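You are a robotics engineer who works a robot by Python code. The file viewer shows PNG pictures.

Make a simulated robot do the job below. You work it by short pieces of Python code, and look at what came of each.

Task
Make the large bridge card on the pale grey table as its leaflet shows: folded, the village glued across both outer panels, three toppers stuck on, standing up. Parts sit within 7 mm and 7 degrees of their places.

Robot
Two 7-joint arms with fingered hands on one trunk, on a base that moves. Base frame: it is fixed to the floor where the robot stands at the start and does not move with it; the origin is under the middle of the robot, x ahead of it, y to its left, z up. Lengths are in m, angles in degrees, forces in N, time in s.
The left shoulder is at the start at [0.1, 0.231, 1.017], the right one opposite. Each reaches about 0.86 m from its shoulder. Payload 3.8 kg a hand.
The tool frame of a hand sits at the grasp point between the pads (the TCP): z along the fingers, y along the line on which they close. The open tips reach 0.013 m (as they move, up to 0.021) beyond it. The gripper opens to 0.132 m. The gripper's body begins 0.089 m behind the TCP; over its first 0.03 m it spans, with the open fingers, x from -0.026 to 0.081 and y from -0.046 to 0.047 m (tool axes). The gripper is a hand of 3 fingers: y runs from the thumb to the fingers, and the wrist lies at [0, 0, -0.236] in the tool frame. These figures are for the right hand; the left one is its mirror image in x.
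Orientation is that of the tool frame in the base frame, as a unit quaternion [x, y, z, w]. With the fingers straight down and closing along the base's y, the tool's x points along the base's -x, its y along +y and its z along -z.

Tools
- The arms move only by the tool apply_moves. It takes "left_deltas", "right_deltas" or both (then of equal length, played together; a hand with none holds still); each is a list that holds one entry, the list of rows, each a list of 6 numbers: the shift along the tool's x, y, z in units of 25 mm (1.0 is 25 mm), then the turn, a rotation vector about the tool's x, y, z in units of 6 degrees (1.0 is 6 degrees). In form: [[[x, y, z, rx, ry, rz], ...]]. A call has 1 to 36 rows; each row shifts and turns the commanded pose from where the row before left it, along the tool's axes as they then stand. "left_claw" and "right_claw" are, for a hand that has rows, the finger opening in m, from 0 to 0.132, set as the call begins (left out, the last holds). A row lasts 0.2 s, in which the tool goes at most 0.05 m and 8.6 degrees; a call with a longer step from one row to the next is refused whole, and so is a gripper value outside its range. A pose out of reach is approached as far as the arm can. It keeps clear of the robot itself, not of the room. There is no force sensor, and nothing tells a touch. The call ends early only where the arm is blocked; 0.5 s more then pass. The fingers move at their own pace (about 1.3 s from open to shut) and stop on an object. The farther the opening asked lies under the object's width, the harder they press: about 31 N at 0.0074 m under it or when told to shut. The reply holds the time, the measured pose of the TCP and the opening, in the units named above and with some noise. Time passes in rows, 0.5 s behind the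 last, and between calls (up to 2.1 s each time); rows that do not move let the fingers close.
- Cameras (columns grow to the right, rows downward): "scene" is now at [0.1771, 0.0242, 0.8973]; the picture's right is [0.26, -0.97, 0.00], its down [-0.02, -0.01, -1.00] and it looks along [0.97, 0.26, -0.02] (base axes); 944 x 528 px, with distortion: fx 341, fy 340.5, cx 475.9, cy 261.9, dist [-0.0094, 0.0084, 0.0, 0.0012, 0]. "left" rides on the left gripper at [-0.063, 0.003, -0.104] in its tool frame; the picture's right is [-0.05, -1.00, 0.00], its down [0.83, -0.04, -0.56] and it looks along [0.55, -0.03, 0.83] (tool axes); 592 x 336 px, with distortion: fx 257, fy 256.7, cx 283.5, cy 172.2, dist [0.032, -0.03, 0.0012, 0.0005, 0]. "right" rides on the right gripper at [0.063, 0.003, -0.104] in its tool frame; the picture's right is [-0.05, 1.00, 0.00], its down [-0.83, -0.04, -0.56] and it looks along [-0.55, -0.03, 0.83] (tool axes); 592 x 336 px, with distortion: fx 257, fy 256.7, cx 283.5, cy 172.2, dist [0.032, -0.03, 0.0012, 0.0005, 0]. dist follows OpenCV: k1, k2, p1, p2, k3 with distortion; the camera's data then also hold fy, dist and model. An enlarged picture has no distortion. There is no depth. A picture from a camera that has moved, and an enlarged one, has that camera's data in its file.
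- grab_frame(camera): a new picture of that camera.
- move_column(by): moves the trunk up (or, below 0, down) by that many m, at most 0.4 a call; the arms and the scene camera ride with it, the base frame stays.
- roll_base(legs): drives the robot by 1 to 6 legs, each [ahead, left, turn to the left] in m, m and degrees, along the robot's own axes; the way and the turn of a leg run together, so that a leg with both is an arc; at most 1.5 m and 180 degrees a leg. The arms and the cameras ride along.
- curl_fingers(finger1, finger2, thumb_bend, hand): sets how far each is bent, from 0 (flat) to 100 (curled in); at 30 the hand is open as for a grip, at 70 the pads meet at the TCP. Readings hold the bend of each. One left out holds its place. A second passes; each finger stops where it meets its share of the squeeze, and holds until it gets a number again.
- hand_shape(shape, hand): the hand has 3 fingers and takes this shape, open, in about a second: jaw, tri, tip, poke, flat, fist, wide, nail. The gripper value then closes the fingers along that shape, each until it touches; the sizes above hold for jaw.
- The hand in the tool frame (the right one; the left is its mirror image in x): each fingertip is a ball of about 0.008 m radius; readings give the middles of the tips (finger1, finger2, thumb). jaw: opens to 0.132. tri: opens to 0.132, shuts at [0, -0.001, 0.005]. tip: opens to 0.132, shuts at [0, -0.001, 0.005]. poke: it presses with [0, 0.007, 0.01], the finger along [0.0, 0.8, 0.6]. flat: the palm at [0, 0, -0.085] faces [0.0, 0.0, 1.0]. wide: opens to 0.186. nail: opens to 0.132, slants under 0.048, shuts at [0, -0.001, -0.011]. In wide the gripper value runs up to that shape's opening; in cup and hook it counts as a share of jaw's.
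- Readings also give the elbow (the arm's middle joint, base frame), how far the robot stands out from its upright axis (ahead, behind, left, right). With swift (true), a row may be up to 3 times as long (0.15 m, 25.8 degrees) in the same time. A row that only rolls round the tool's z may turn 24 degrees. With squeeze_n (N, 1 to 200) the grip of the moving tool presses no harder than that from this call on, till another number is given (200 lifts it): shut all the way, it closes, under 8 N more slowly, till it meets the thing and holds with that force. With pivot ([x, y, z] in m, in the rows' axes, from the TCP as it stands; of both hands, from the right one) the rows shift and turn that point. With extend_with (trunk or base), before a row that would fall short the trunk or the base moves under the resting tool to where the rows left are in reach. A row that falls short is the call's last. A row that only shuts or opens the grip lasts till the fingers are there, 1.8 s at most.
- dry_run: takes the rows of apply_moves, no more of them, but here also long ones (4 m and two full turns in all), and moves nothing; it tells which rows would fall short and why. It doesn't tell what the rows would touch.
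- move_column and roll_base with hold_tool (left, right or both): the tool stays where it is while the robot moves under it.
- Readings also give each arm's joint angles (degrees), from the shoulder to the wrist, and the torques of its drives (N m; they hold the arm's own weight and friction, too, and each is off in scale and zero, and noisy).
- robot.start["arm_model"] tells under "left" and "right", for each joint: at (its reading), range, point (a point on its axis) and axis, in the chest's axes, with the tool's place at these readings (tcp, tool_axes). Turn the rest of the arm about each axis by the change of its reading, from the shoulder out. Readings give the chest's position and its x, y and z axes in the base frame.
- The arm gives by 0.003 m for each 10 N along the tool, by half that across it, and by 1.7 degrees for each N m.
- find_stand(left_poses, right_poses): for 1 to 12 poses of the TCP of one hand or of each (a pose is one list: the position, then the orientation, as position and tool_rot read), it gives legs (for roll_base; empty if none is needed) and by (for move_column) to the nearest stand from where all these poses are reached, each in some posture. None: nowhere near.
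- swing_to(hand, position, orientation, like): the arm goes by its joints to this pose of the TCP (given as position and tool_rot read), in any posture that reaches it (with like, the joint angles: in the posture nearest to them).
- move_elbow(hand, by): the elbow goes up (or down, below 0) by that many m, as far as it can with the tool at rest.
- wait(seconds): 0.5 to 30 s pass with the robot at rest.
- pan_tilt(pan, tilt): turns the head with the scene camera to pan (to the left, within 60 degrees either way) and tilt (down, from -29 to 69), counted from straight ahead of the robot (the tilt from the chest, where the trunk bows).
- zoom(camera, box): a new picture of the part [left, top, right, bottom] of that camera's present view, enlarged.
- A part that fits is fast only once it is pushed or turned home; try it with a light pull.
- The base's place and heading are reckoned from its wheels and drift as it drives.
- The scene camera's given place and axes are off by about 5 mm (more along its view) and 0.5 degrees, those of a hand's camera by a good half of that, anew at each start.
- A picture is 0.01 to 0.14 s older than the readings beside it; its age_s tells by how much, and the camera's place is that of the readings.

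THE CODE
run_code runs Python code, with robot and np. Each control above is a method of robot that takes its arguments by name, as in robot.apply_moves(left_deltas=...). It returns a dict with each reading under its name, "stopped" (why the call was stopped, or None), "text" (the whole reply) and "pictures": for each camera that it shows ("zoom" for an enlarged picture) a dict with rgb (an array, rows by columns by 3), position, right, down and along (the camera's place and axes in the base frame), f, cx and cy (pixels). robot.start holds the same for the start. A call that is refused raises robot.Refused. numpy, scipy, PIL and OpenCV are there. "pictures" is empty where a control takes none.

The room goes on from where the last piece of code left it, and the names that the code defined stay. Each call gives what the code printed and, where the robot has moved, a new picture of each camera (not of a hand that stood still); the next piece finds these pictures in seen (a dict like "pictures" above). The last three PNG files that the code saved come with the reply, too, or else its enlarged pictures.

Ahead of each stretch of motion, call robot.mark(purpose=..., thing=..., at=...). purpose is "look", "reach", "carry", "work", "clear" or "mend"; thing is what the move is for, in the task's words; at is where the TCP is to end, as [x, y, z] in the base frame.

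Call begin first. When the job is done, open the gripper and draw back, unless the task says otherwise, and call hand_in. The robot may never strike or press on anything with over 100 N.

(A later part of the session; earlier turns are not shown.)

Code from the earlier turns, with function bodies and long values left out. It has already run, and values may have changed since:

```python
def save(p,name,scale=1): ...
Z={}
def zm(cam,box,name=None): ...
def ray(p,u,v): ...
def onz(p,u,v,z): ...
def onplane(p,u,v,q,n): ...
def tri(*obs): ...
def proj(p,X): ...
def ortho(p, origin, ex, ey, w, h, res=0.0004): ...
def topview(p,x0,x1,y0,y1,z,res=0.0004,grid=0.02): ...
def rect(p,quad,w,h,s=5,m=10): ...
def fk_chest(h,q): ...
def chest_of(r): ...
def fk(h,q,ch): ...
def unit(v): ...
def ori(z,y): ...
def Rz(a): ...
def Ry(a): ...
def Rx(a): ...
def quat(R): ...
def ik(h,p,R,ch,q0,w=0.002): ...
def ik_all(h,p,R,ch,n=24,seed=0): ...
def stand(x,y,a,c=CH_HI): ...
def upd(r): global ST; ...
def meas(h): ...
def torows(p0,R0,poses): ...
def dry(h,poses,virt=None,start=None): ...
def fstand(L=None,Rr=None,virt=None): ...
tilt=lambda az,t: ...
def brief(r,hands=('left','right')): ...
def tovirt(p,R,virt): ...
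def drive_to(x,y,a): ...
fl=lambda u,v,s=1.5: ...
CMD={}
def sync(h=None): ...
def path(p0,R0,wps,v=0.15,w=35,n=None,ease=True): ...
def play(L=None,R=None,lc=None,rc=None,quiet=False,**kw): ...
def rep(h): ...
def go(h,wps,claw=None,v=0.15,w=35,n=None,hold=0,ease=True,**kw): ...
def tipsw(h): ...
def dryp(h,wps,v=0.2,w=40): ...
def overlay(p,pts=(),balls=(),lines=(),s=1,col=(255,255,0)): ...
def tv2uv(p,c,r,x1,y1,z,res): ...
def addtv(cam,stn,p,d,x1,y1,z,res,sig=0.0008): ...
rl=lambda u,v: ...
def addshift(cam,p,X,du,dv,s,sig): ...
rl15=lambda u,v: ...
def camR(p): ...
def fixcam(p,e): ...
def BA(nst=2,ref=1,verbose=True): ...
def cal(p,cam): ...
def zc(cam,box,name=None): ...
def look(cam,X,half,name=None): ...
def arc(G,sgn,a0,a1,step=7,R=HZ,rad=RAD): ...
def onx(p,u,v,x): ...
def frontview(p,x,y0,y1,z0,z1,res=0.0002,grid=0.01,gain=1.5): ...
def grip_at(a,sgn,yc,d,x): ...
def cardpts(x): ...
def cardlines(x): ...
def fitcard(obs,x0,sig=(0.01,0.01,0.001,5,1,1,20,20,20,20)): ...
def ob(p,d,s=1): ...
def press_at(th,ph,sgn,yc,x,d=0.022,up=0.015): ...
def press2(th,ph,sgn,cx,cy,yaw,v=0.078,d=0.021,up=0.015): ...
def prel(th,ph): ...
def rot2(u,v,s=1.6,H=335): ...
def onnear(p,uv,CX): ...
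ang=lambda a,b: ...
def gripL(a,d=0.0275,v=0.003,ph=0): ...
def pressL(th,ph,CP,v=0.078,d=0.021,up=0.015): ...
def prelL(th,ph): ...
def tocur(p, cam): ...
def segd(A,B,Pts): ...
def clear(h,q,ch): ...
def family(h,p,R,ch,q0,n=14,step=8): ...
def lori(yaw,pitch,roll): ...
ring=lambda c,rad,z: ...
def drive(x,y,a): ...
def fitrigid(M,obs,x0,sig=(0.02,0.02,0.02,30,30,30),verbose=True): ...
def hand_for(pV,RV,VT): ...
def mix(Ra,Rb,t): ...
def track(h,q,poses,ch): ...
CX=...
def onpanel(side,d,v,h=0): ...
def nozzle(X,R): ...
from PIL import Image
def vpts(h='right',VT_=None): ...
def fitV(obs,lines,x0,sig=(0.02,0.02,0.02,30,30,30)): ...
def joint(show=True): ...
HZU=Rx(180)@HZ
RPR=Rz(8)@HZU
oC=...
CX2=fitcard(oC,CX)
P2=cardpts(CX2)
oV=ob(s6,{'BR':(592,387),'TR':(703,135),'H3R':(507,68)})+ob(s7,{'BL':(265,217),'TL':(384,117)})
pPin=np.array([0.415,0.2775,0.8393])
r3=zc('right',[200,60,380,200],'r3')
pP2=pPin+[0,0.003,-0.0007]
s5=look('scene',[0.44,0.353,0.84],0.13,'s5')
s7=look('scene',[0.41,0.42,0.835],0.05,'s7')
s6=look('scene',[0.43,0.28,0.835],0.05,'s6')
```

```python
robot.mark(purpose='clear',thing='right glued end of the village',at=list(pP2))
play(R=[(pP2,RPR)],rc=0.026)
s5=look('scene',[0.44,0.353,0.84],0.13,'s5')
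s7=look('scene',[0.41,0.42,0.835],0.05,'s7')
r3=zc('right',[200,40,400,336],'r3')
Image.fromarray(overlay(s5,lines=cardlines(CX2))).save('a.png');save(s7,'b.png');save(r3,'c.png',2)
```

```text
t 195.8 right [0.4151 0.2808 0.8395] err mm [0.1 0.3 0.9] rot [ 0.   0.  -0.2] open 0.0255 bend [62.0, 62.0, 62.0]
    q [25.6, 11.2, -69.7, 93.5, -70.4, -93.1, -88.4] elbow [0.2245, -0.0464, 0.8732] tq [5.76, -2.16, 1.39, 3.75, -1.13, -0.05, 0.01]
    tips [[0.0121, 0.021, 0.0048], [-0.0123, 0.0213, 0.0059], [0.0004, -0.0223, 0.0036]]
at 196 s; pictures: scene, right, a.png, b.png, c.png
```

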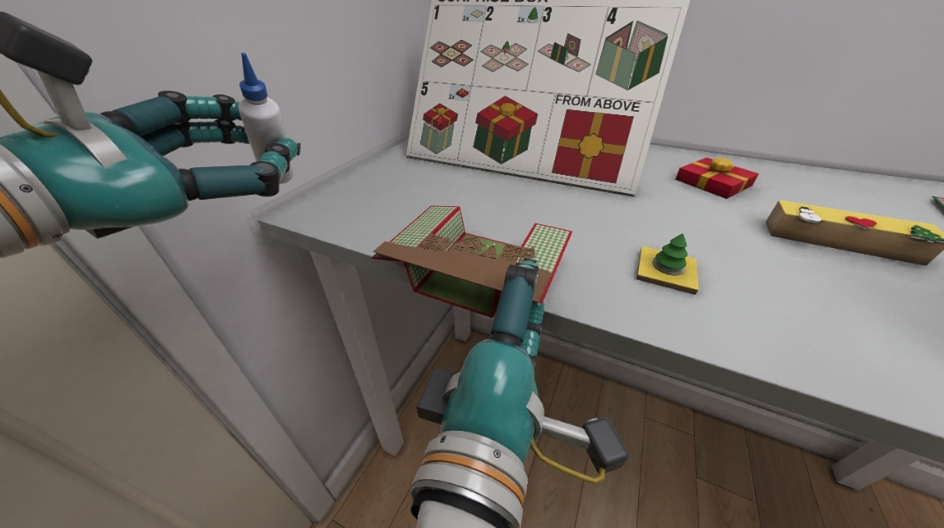

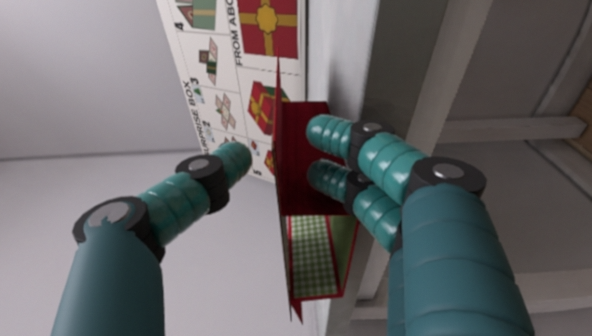

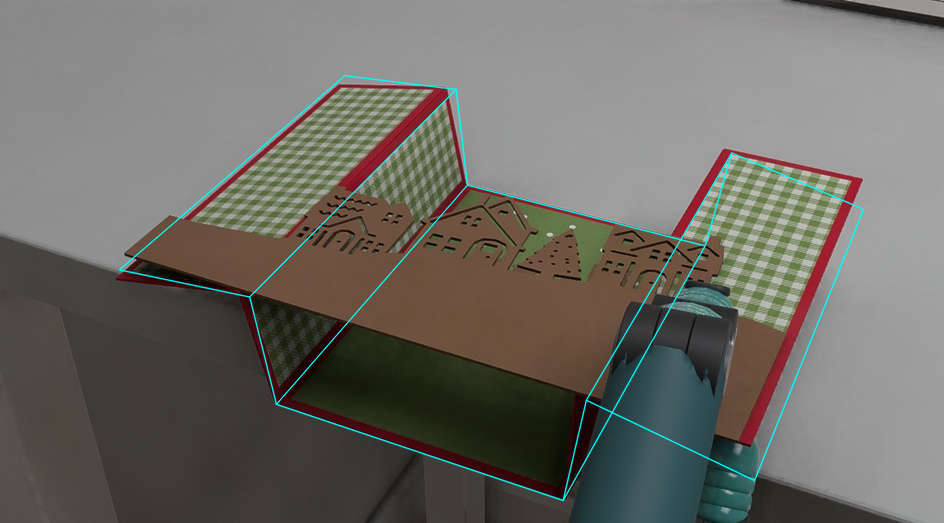

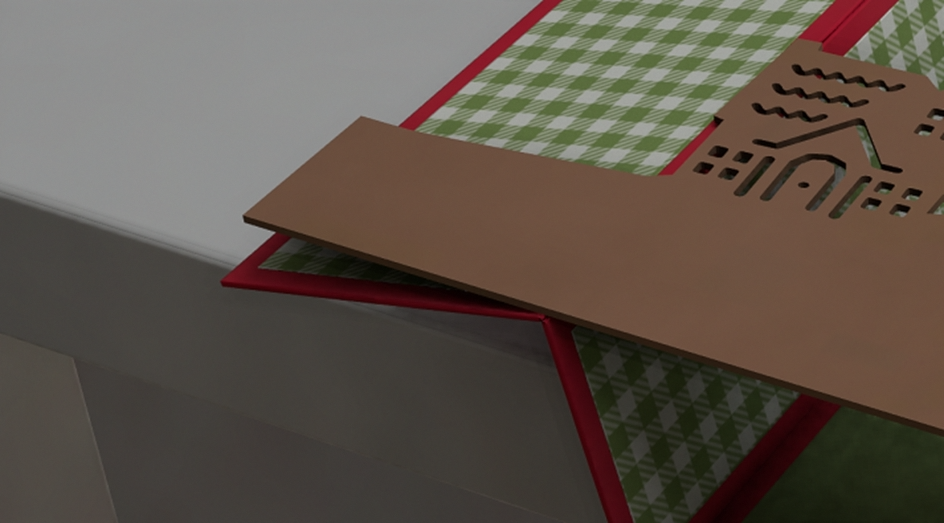

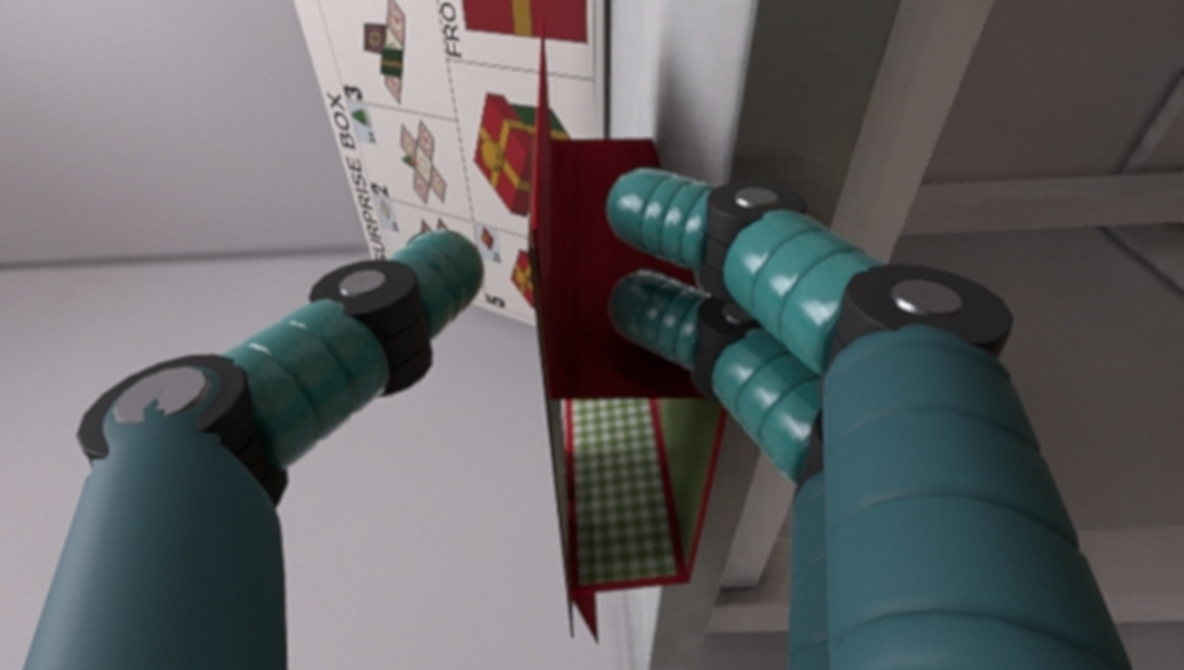

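```python
oC=ob(s7,{'n0':(222,283),'n1':(546,317)})+ob(s5,{'f0':(339,84),'f1':(446,88),'f2':(466,186),'n2':(276,404),'n3':(564,499),'f4':(724,149),'f5':(862,180),'n5':(750,444),'n4':(575,394)})
CX3=fitcard(oC,CX2);P3=cardpts(CX3)
print({k:P3[k].round(4) for k in ('n0','n1','n2','n4','n5')})
oV=ob(s7,{'BL':(244,215),'TL':(361,116)})+ob(s5,{'BR':(739,441)})
for p,k,u,v in oV: print(k,onz(p,u,v,0.8400).round(4))
l2=zc('left',[380,120,592,290],'l2');save(l2,'a.png',2)
```

```text
card [ 0.4017  0.3532  0.8017  0.803   0.2871  0.1253 79.2427 90.4416 87.3858 86.5576] res mm [0.4 0.4 0.4 0.4 0.5 0.3 0.3 0.6 0.2 0.5 0.1]
{'n0': array([0.4005, 0.4483, 0.8307]), 'n1': array([0.4011, 0.4047, 0.8392]), 'n2': array([0.401 , 0.3977, 0.8017]), 'n4': array([0.4025, 0.307 , 0.8396]), 'n5': array([0.4031, 0.2625, 0.8402])}
BL [0.402 0.444 0.84 ]
TL [0.4227 0.4441 0.84  ]
BR [0.4033 0.2656 0.84  ]
at 196 s; pictures: a.png
```

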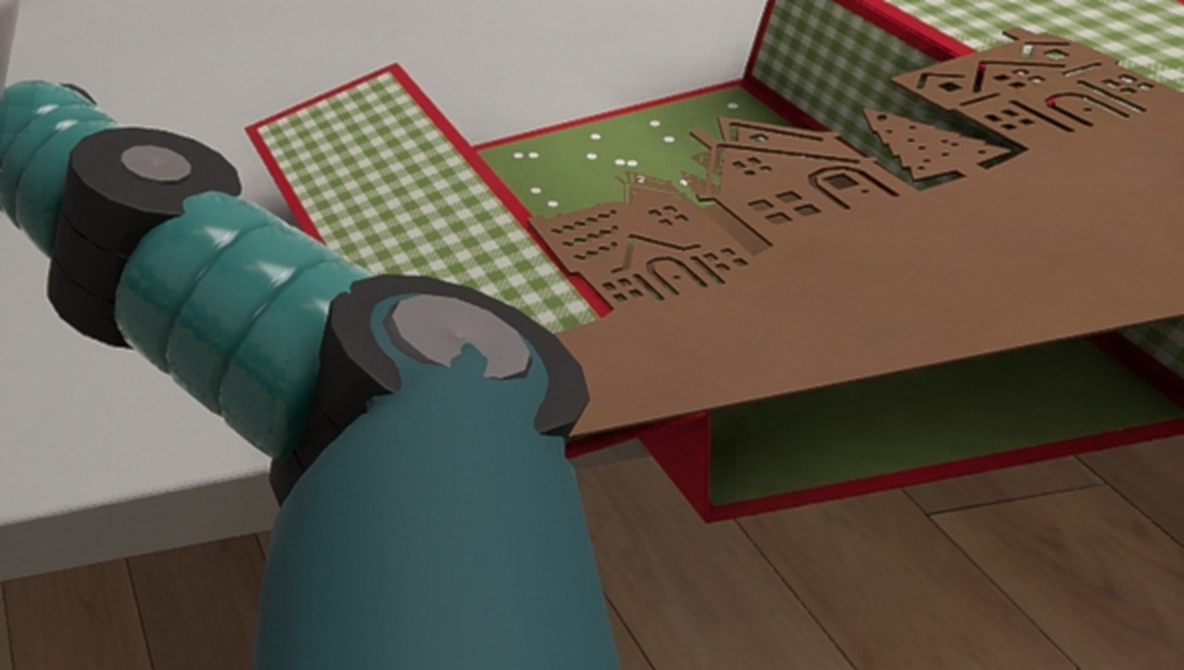

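```python
robot.mark(purpose='mend',thing='left wall of the card, dragged out under the village',at=list(pP2))
r=upd(robot.curl_fingers(thumb_bend=70.5,hand='right'));print(r['stopped']);rep('right')
s5=look('scene',[0.44,0.353,0.84],0.13,'s5')
s7=look('scene',[0.41,0.42,0.835],0.05,'s7')
Image.fromarray(overlay(s5,lines=cardlines(CX3))).save('a.png');Image.fromarray(overlay(s7,lines=cardlines(CX3))).save('b.png')
```

```text
None
t 197.1 right [0.4151 0.2808 0.8395] err mm [0.1 0.3 0.9] rot [ 0.   0.  -0.2] open 0.0185 bend [62.0, 62.0, 69.0]
    q [25.6, 11.2, -69.7, 93.5, -70.4, -93.1, -88.4] elbow [0.2245, -0.0464, 0.8732] tq [6.02, -2.12, 1.62, 3.57, -1.08, -0.05, -0.03]
    tips [[0.0121, 0.021, 0.0048], [-0.0123, 0.0213, 0.0059], [-0.0001, -0.0115, 0.0044]]
at 197 s; pictures: scene, right, a.png, b.png
```

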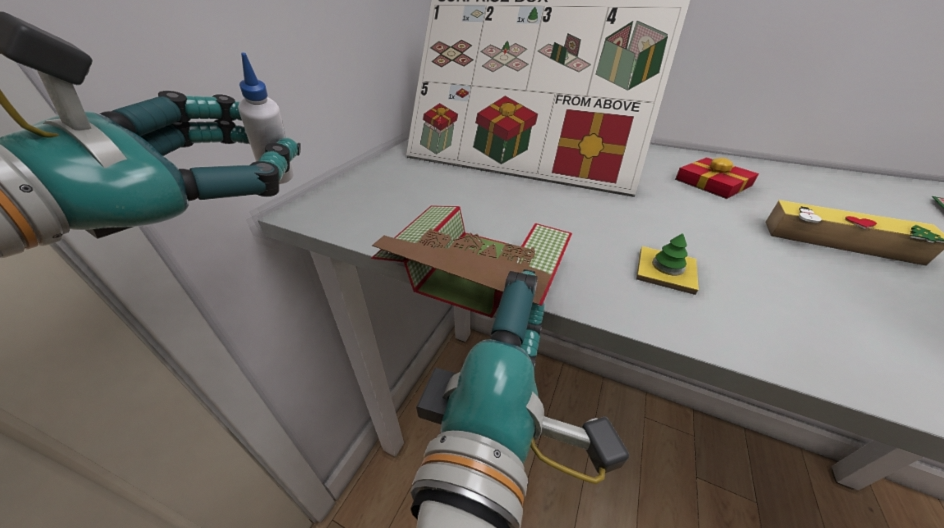

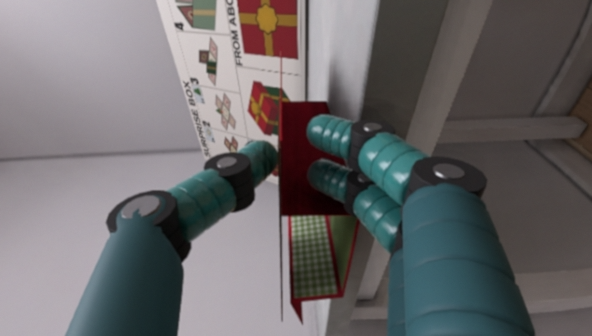

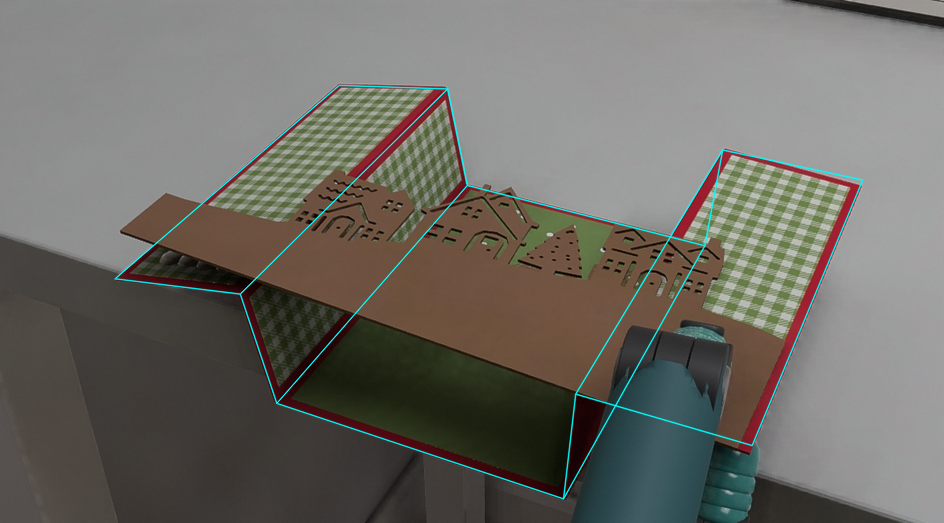

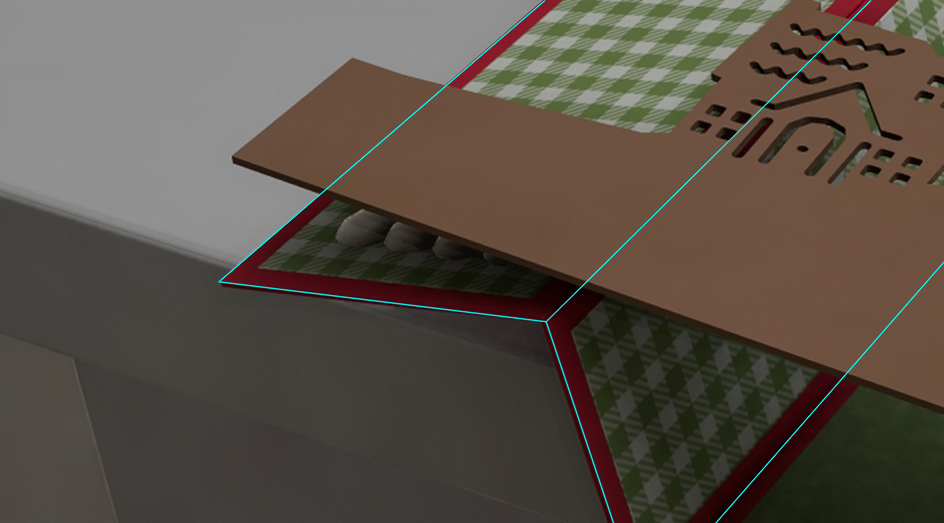

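```python
pP3=pP2+[0,0.0055,0]
robot.mark(purpose='mend',thing='line the village up with the left outer panel',at=list(pP3))
go('right',[(pP3,RPR)],n=5)
s5=look('scene',[0.44,0.353,0.84],0.13,'s5')
s7=look('scene',[0.41,0.42,0.835],0.05,'s7')
Image.fromarray(overlay(s5,lines=cardlines(CX3))).save('a.png');Image.fromarray(overlay(s7,lines=cardlines(CX3))).save('b.png')
```

```text
t 198.7 right [0.416  0.2865 0.8366] err mm [ 1.   0.5 -2. ] rot [ 0.   0.  -0.2] open 0.0169 bend [62.0, 62.0, 70.0]
    q [25.9, 10.3, -69.6, 92.2, -70.3, -92.9, -88.1] elbow [0.2239, -0.0396, 0.8764] tq [6.21, -2.75, 1.55, 3.66, -1.15, -0.07, -0.01]
    tips [[0.0121, 0.021, 0.0048], [-0.0123, 0.0213, 0.0059], [0.0003, -0.0088, 0.0038]]
at 199 s; pictures: scene, right, a.png, b.png
```

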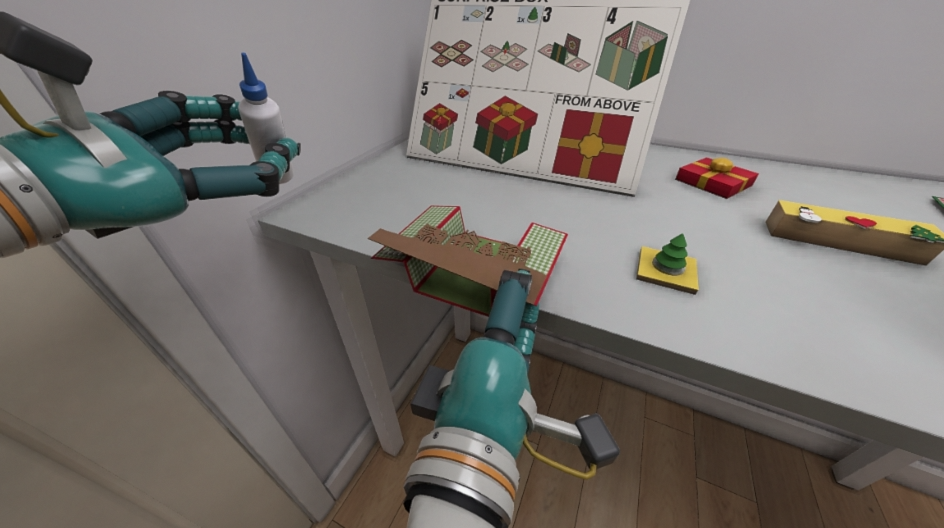

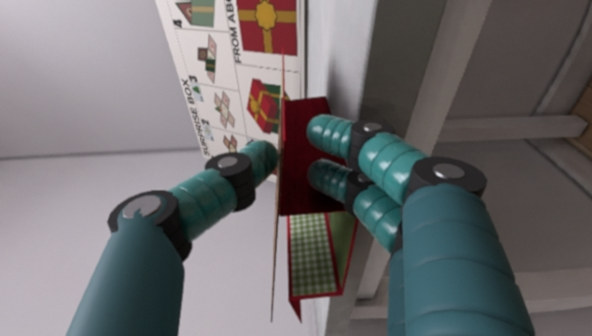

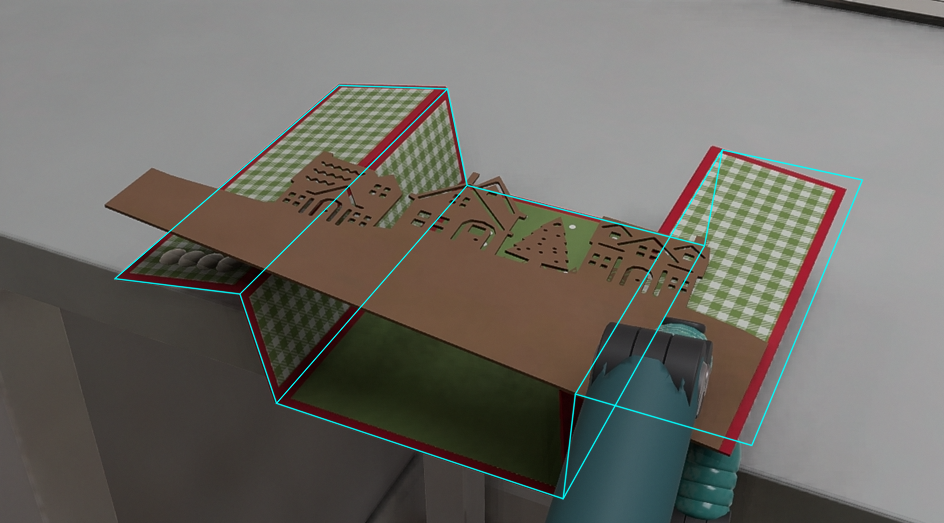

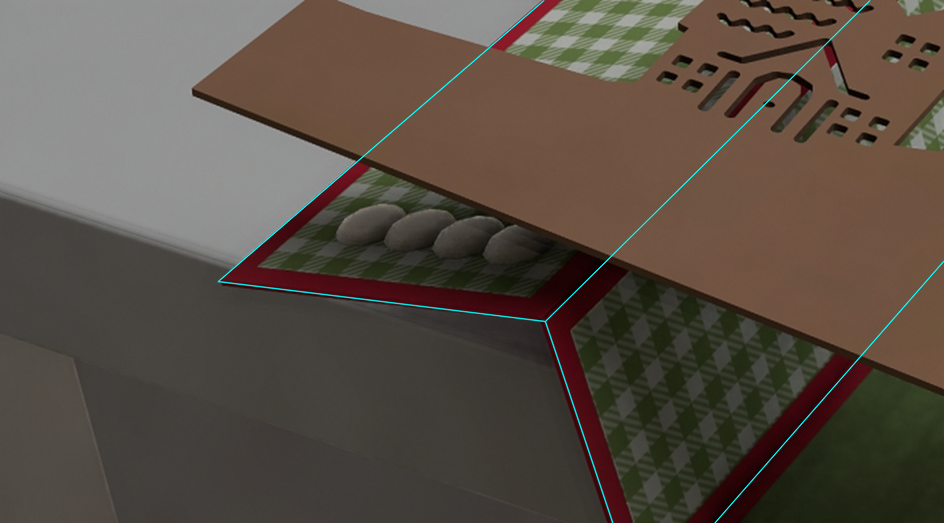

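```python
RPL=Rz(16)@Ry(3)@HZU
pPreL=np.array([0.383,0.421,0.8375])
wps=[(pP3+[-0.034,-0.004,0],RPR),(np.array([0.376,0.35,0.838]),Rz(14)@Ry(2)@HZU),(pPreL,RPL)]
dryp('right',wps+[(np.array([0.412,0.429,0.839]),RPL)])
robot.mark(purpose='reach',thing='left glued end of the village',at=list(pPreL))
seq=[CMD['right']]*2+path(*CMD['right'],wps[:1],v=0.06)+path(*wps[0],wps[1:],v=0.13,w=25)
play(R=seq,rc=0.03)
s5=look('scene',[0.44,0.353,0.84],0.13,'s5')
s7=look('scene',[0.41,0.42,0.835],0.05,'s7')
l2=zc('left',[380,140,592,310],'l2')
r3=zc('right',[200,60,380,200],'r3')
Image.fromarray(overlay(s5,lines=cardlines(CX3),balls=tipsw('right'))).save('a.png');save(l2,'b.png',2);save(r3,'c.png',2)
```

```text
every row is in reach
right fingertips at the last pose, as now bent (base frame): [[0.42, 0.419, 0.817], [0.413, 0.442, 0.817], [0.417, 0.431, 0.847]]
t 202.5 right [0.3831 0.4226 0.8375] err mm [0.1 1.6 0. ] rot [-0.3 -0.1 -0.2] open 0.029 bend [61.0, 61.0, 61.0]
    q [33.7, -7.3, -68.5, 71.8, -66.8, -85.1, -87.1] elbow [0.2032, 0.0676, 0.8932] tq [6.92, -5.54, 1.34, 3.88, -1.02, 0.06, -0.06]
    tips [[0.0119, 0.0224, 0.0045], [-0.0126, 0.0225, 0.005], [-0.0003, -0.0241, 0.0041]]
at 203 s; pictures: scene, right, a.png, b.png, c.png
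```

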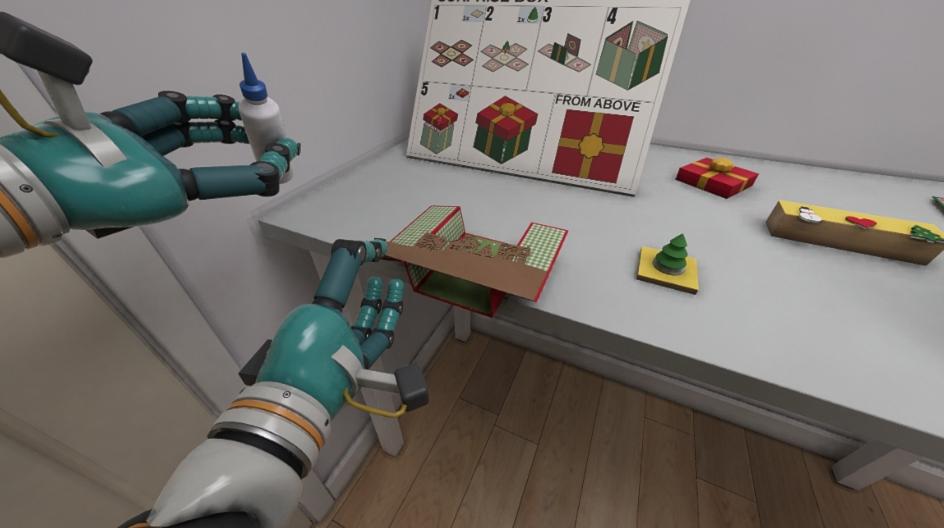

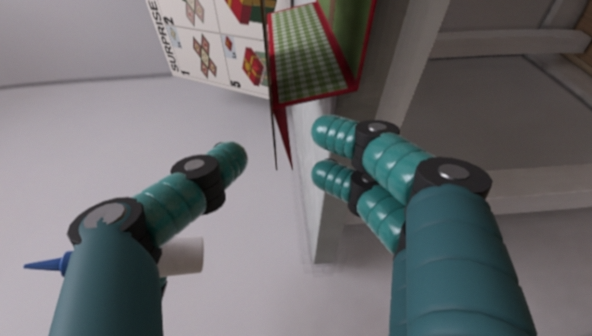

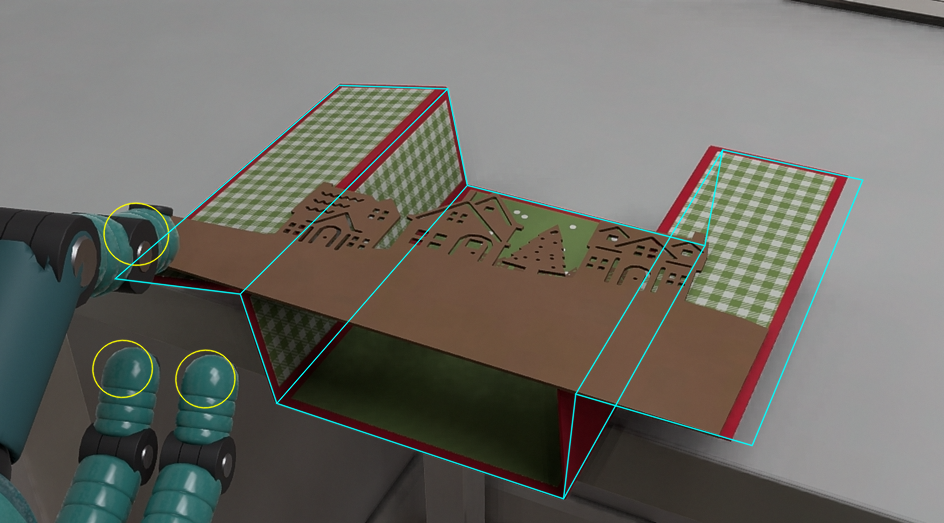

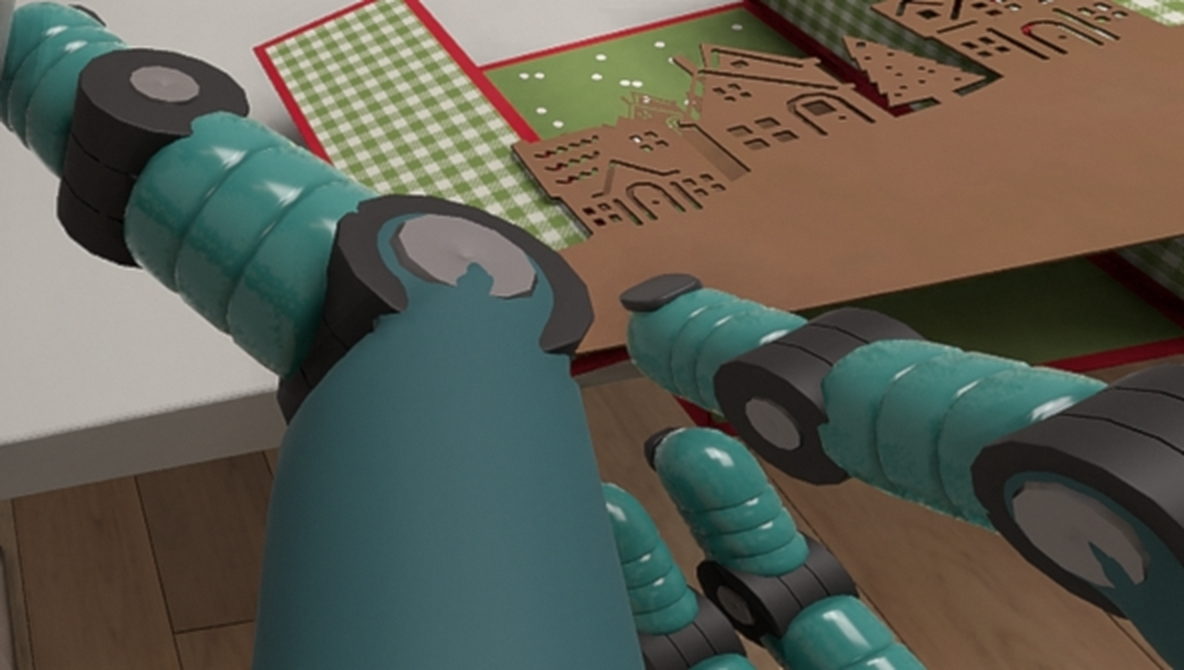

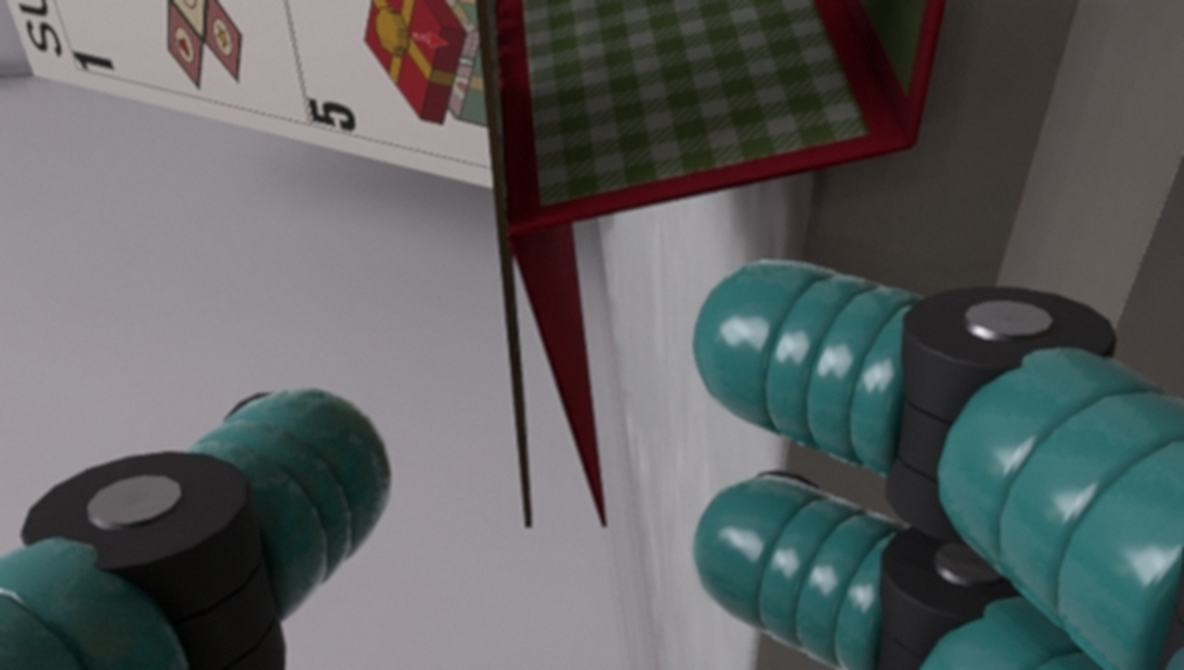

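```python
pPinL=np.array([0.411,0.4288,0.839])
robot.mark(purpose='reach',thing='left glued end of the village',at=list(pPinL))
go('right',[(pPinL,RPL)],claw=0.03,v=0.06,quiet=True)
robot.mark(purpose='work',thing='press the village onto the left outer panel',at=list(pPinL))
play(R=[(pPinL,RPL)],rc=0,squeeze_n=7)
s5=look('scene',[0.44,0.353,0.84],0.13,'s5')
s7=look('scene',[0.42,0.42,0.835],0.05,'s7')
r3=zc('right',[200,60,380,200],'r3')
Image.fromarray(overlay(s5,lines=cardlines(CX3))).save('a.png');save(s7,'b.png');save(r3,'c.png',2)
```

```text
t 205.5 right [0.412  0.4285 0.8392] err mm [ 1.  -0.3  0.2] rot [-0.3 -0.  -0.1] open 0.0 bend [70.0, 70.0, 70.0]
    q [36.4, -6.9, -65.9, 69.1, -65.1, -82.1, -86.0] elbow [0.2148, 0.0741, 0.9028] tq [7.58, -5.46, 1.34, 3.85, -1.07, -0.1, 0.01]
    tips [[0.0117, 0.0071, 0.0062], [-0.0117, 0.0065, 0.0052], [-0.0001, -0.0092, 0.0046]]
at 206 s; pictures: scene, right, a.png, b.png, c.png
```

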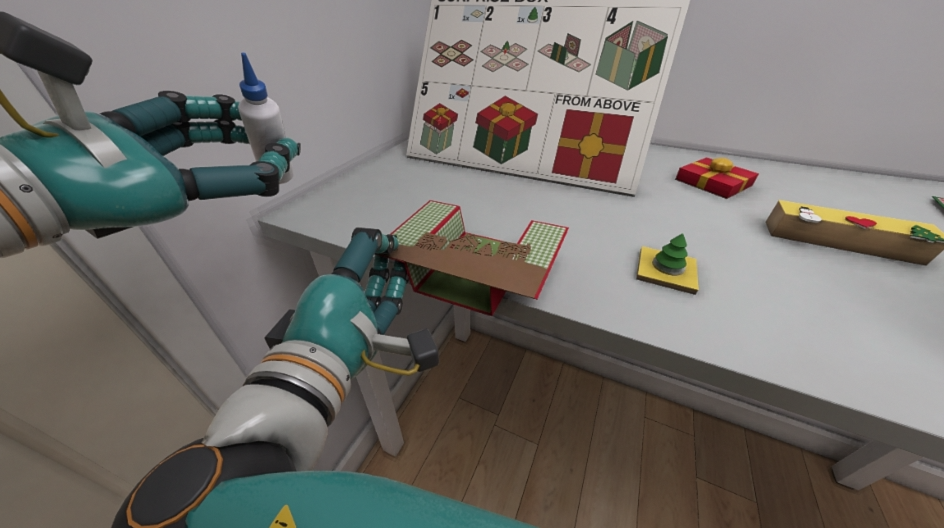

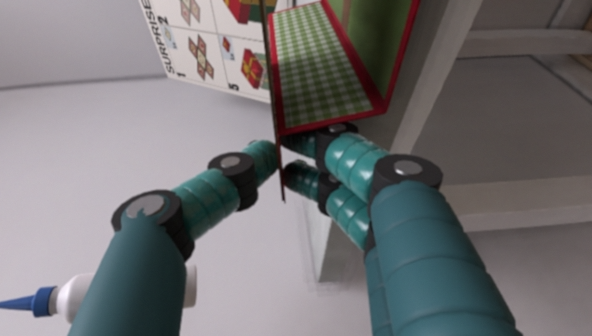

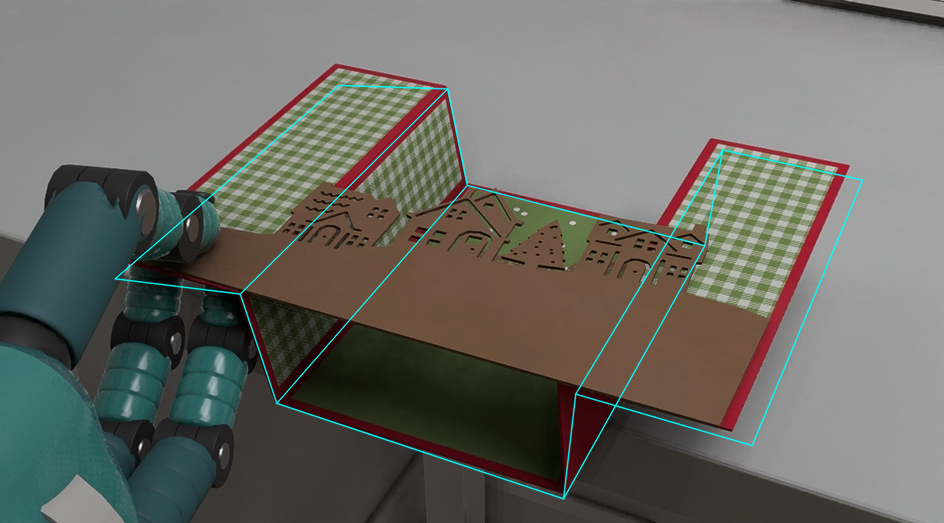

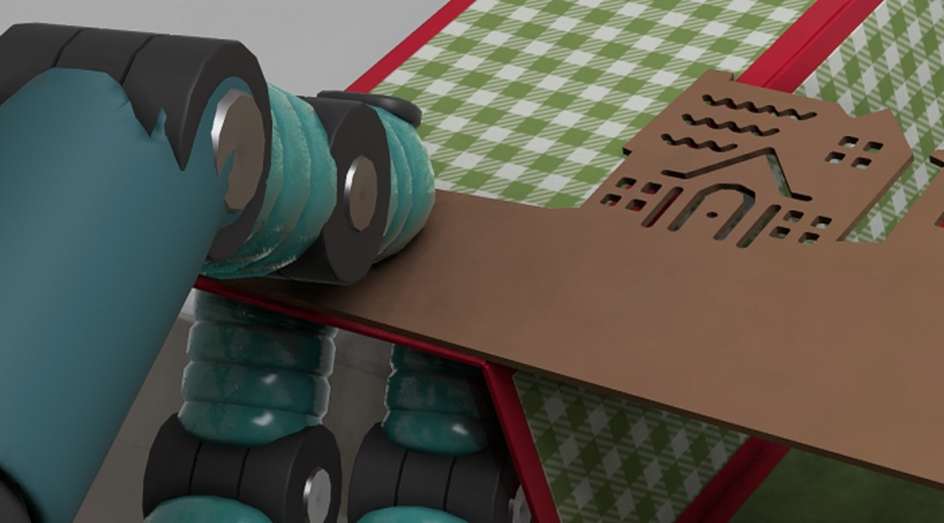

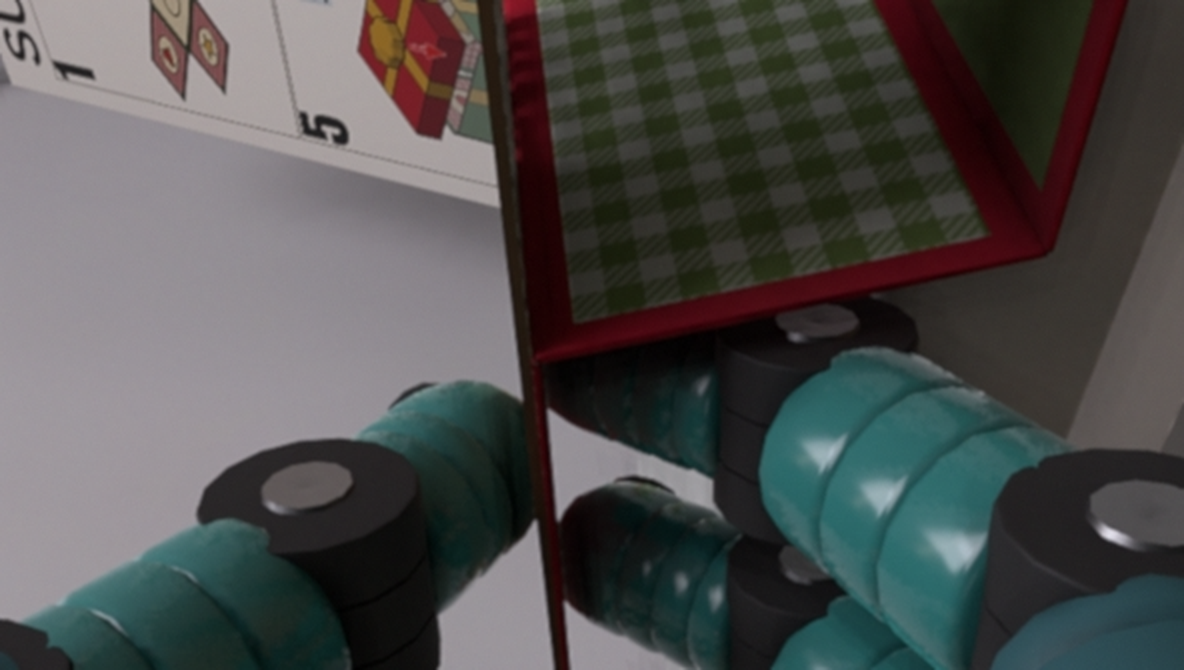

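```python
pL2=pPinL+[0,-0.0055,0.0005]
robot.mark(purpose='work',thing='press the village onto the left outer panel',at=list(pL2))
seq=[(pPinL,RPL)]*14+path(pPinL,RPL,[(pL2,RPL)],n=8)+[(pL2,RPL)]*4
play(R=seq,rc=0,squeeze_n=7)
robot.mark(purpose='clear',thing='left glued end of the village',at=list(pL2))
play(R=[(pL2,RPL)],rc=0.024)
s5=look('scene',[0.44,0.353,0.84],0.13,'s5')
r3=zc('right',[200,60,400,220],'r3')
Image.fromarray(overlay(s5,lines=cardlines(CX3))).save('a.png');save(r3,'c.png',2)
```

```text
t 211.0 right [0.4109 0.425  0.8398] err mm [-0.1  1.7  0.3] rot [-0.3 -0.  -0.1] open 0.0 bend [70.0, 70.0, 70.0]
    q [35.7, -6.0, -66.1, 70.7, -65.2, -82.4, -86.5] elbow [0.2186, 0.0675, 0.897] tq [7.77, -6.09, 1.32, 3.5, -1.1, -0.07, -0.02]
    tips [[0.0117, 0.0071, 0.0062], [-0.0117, 0.0083, 0.0051], [0.0003, -0.0073, 0.0042]]
t 212.2 right [0.4109 0.425  0.8398] err mm [-0.1  1.7  0.3] rot [-0.3 -0.  -0.1] open 0.0253 bend [63.0, 63.0, 62.0]
    q [35.7, -6.0, -66.1, 70.7, -65.2, -82.4, -86.5] elbow [0.2186, 0.0675, 0.897] tq [7.74, -5.62, 1.45, 3.77, -1.1, -0.11, -0.01]
    tips [[0.012, 0.0201, 0.0052], [-0.0122, 0.0196, 0.005], [-0.0001, -0.0215, 0.004]]
at 212 s; pictures: scene, right, a.png, c.png
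```

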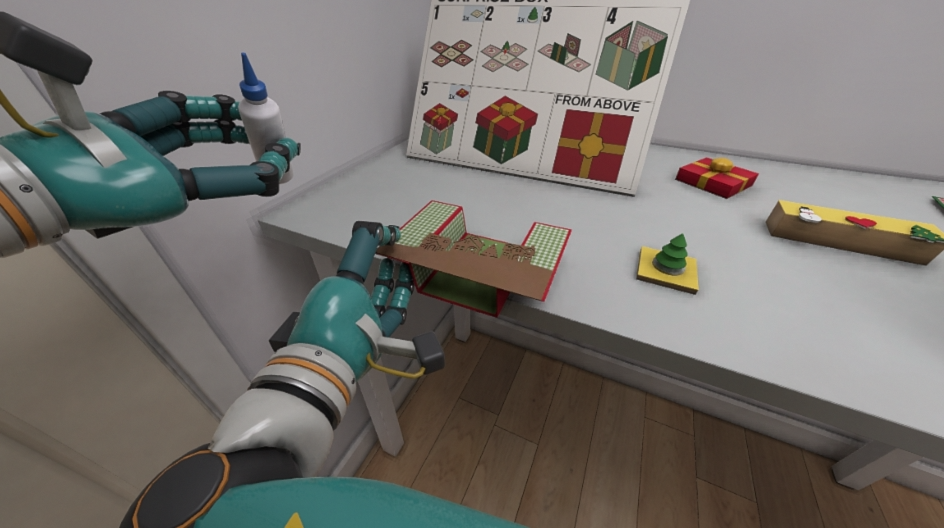

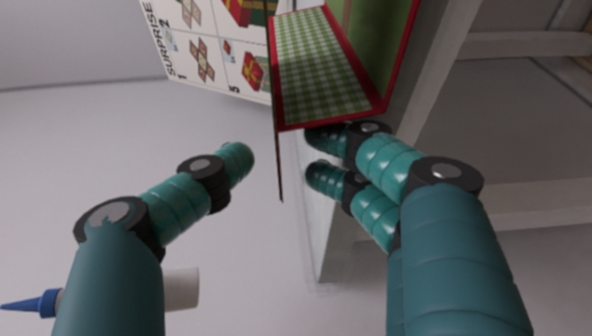

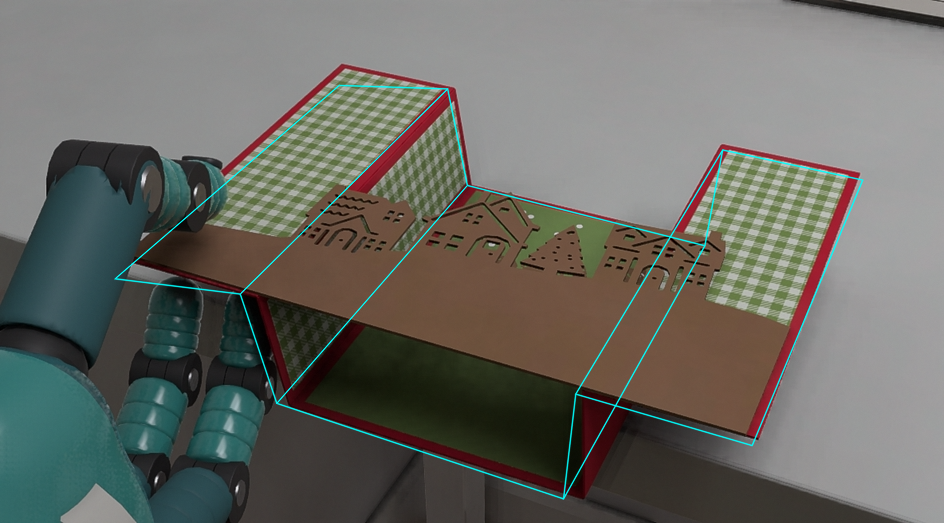

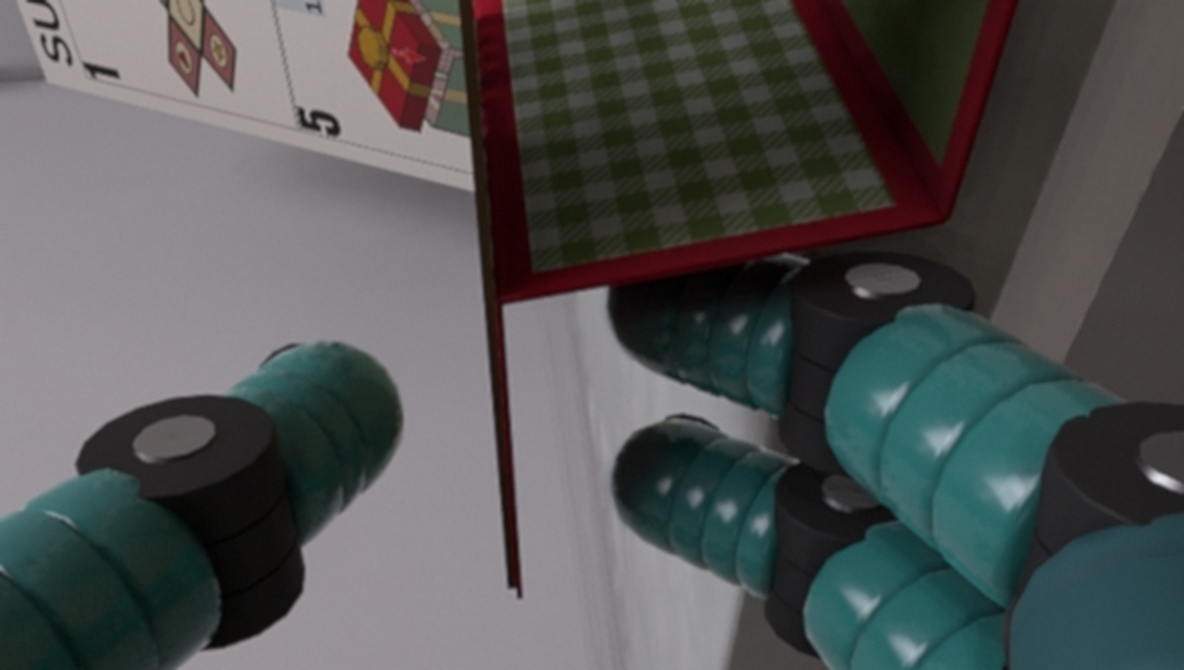

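```python
t1=zc('scene',[780,185,890,247],'t1')
t2=zc('scene',[840,195,944,255],'t2')
save(t1,'a.png');save(t2,'b.png')
print(list(Z.keys()))
import os;print(os.listdir('.'))
```

```text
['all', 'z12', 'z34', 'z56', 'z78', 'z7', 'rz1', 'rz2', 'card1', 'mid1', 'model1', 'cardedge', 'side1', 'top2', 'vil_r', 'card_r3', 'card_s3', 'vil_s', 'glue_s', 'top_s', 'rt_s5', 'rt_r5', 'lt_s5', 'lth_s5', 'card_s5', 'card_r5', 'card_l3', 'lt_l', 'lth_l', 'f1', 'f2', 'f3', 'f4', 'fl', 'l34', 'l78', 'top_r9', 'top_s9', 'vil_r2', 'vil_s2', 'vil_r3', 'vil_r4', 'vh_s', 'vh_s2', 'vh_r', 'noz', 'g1', 'v1', 's1', 's2', 'l1', 'r1', 'l2', 's3', 'r2', 's4', 's5', 'r3', 's6', 's7', 't1', 't2']
['l1.png', 'side1.png', 'z56.png', 'l34.png', 'now.json', 'rz2.png', 'f7.png', '.link', 'model1.png', '.new', 'a.png', 'top_s.png', 'z34.png', 'vil_s.png', 'fm.png', '.mark', 'l78.png', 'c.png', 'top2.png', 'glue_s.png', 't3.png', '.shown', 't2.png', 'all.png', 'z78.png', 'rz1.png', 'printed.txt', 'card1.png', 'vil_r.png', 'pics', 'z7.png', 'cardedge.png', 'r0.png', 't1.png', 'z12.png', 'mid1.png', 'b.png']
at 212 s; pictures: a.png, b.png
```

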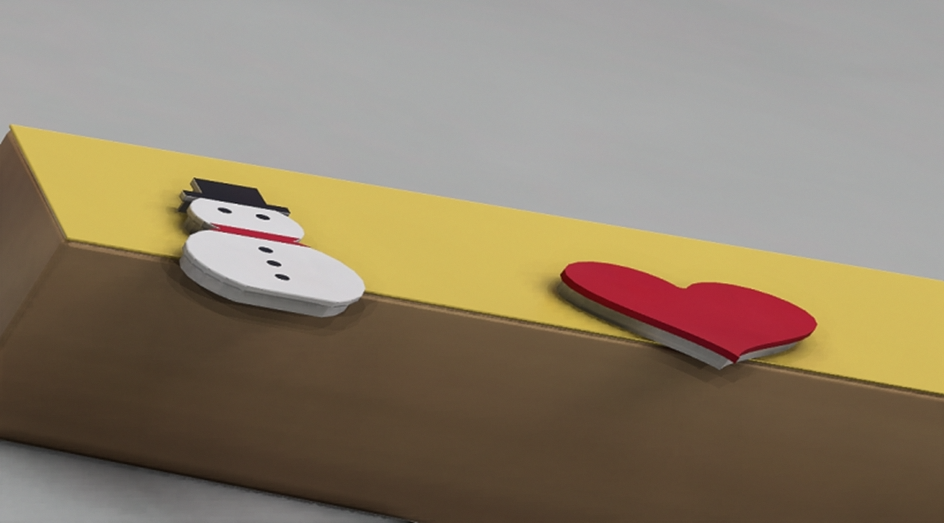

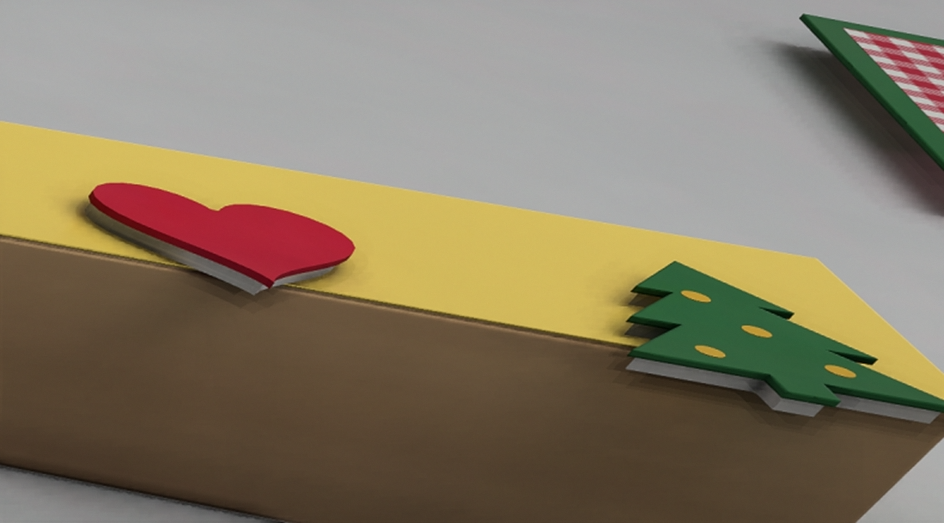

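View /tmp/z56.png

```text
The path /tmp/z56.png does not exist. Please provide a valid path.
```

```python
print(os.getcwd())
save(Z['all'],'a.png');save(Z['z56'],'b.png');save(Z['l78'],'c.png')
```

```text
/workdir/runs/start0
at 212 s; pictures: a.png, b.png, c.png
```

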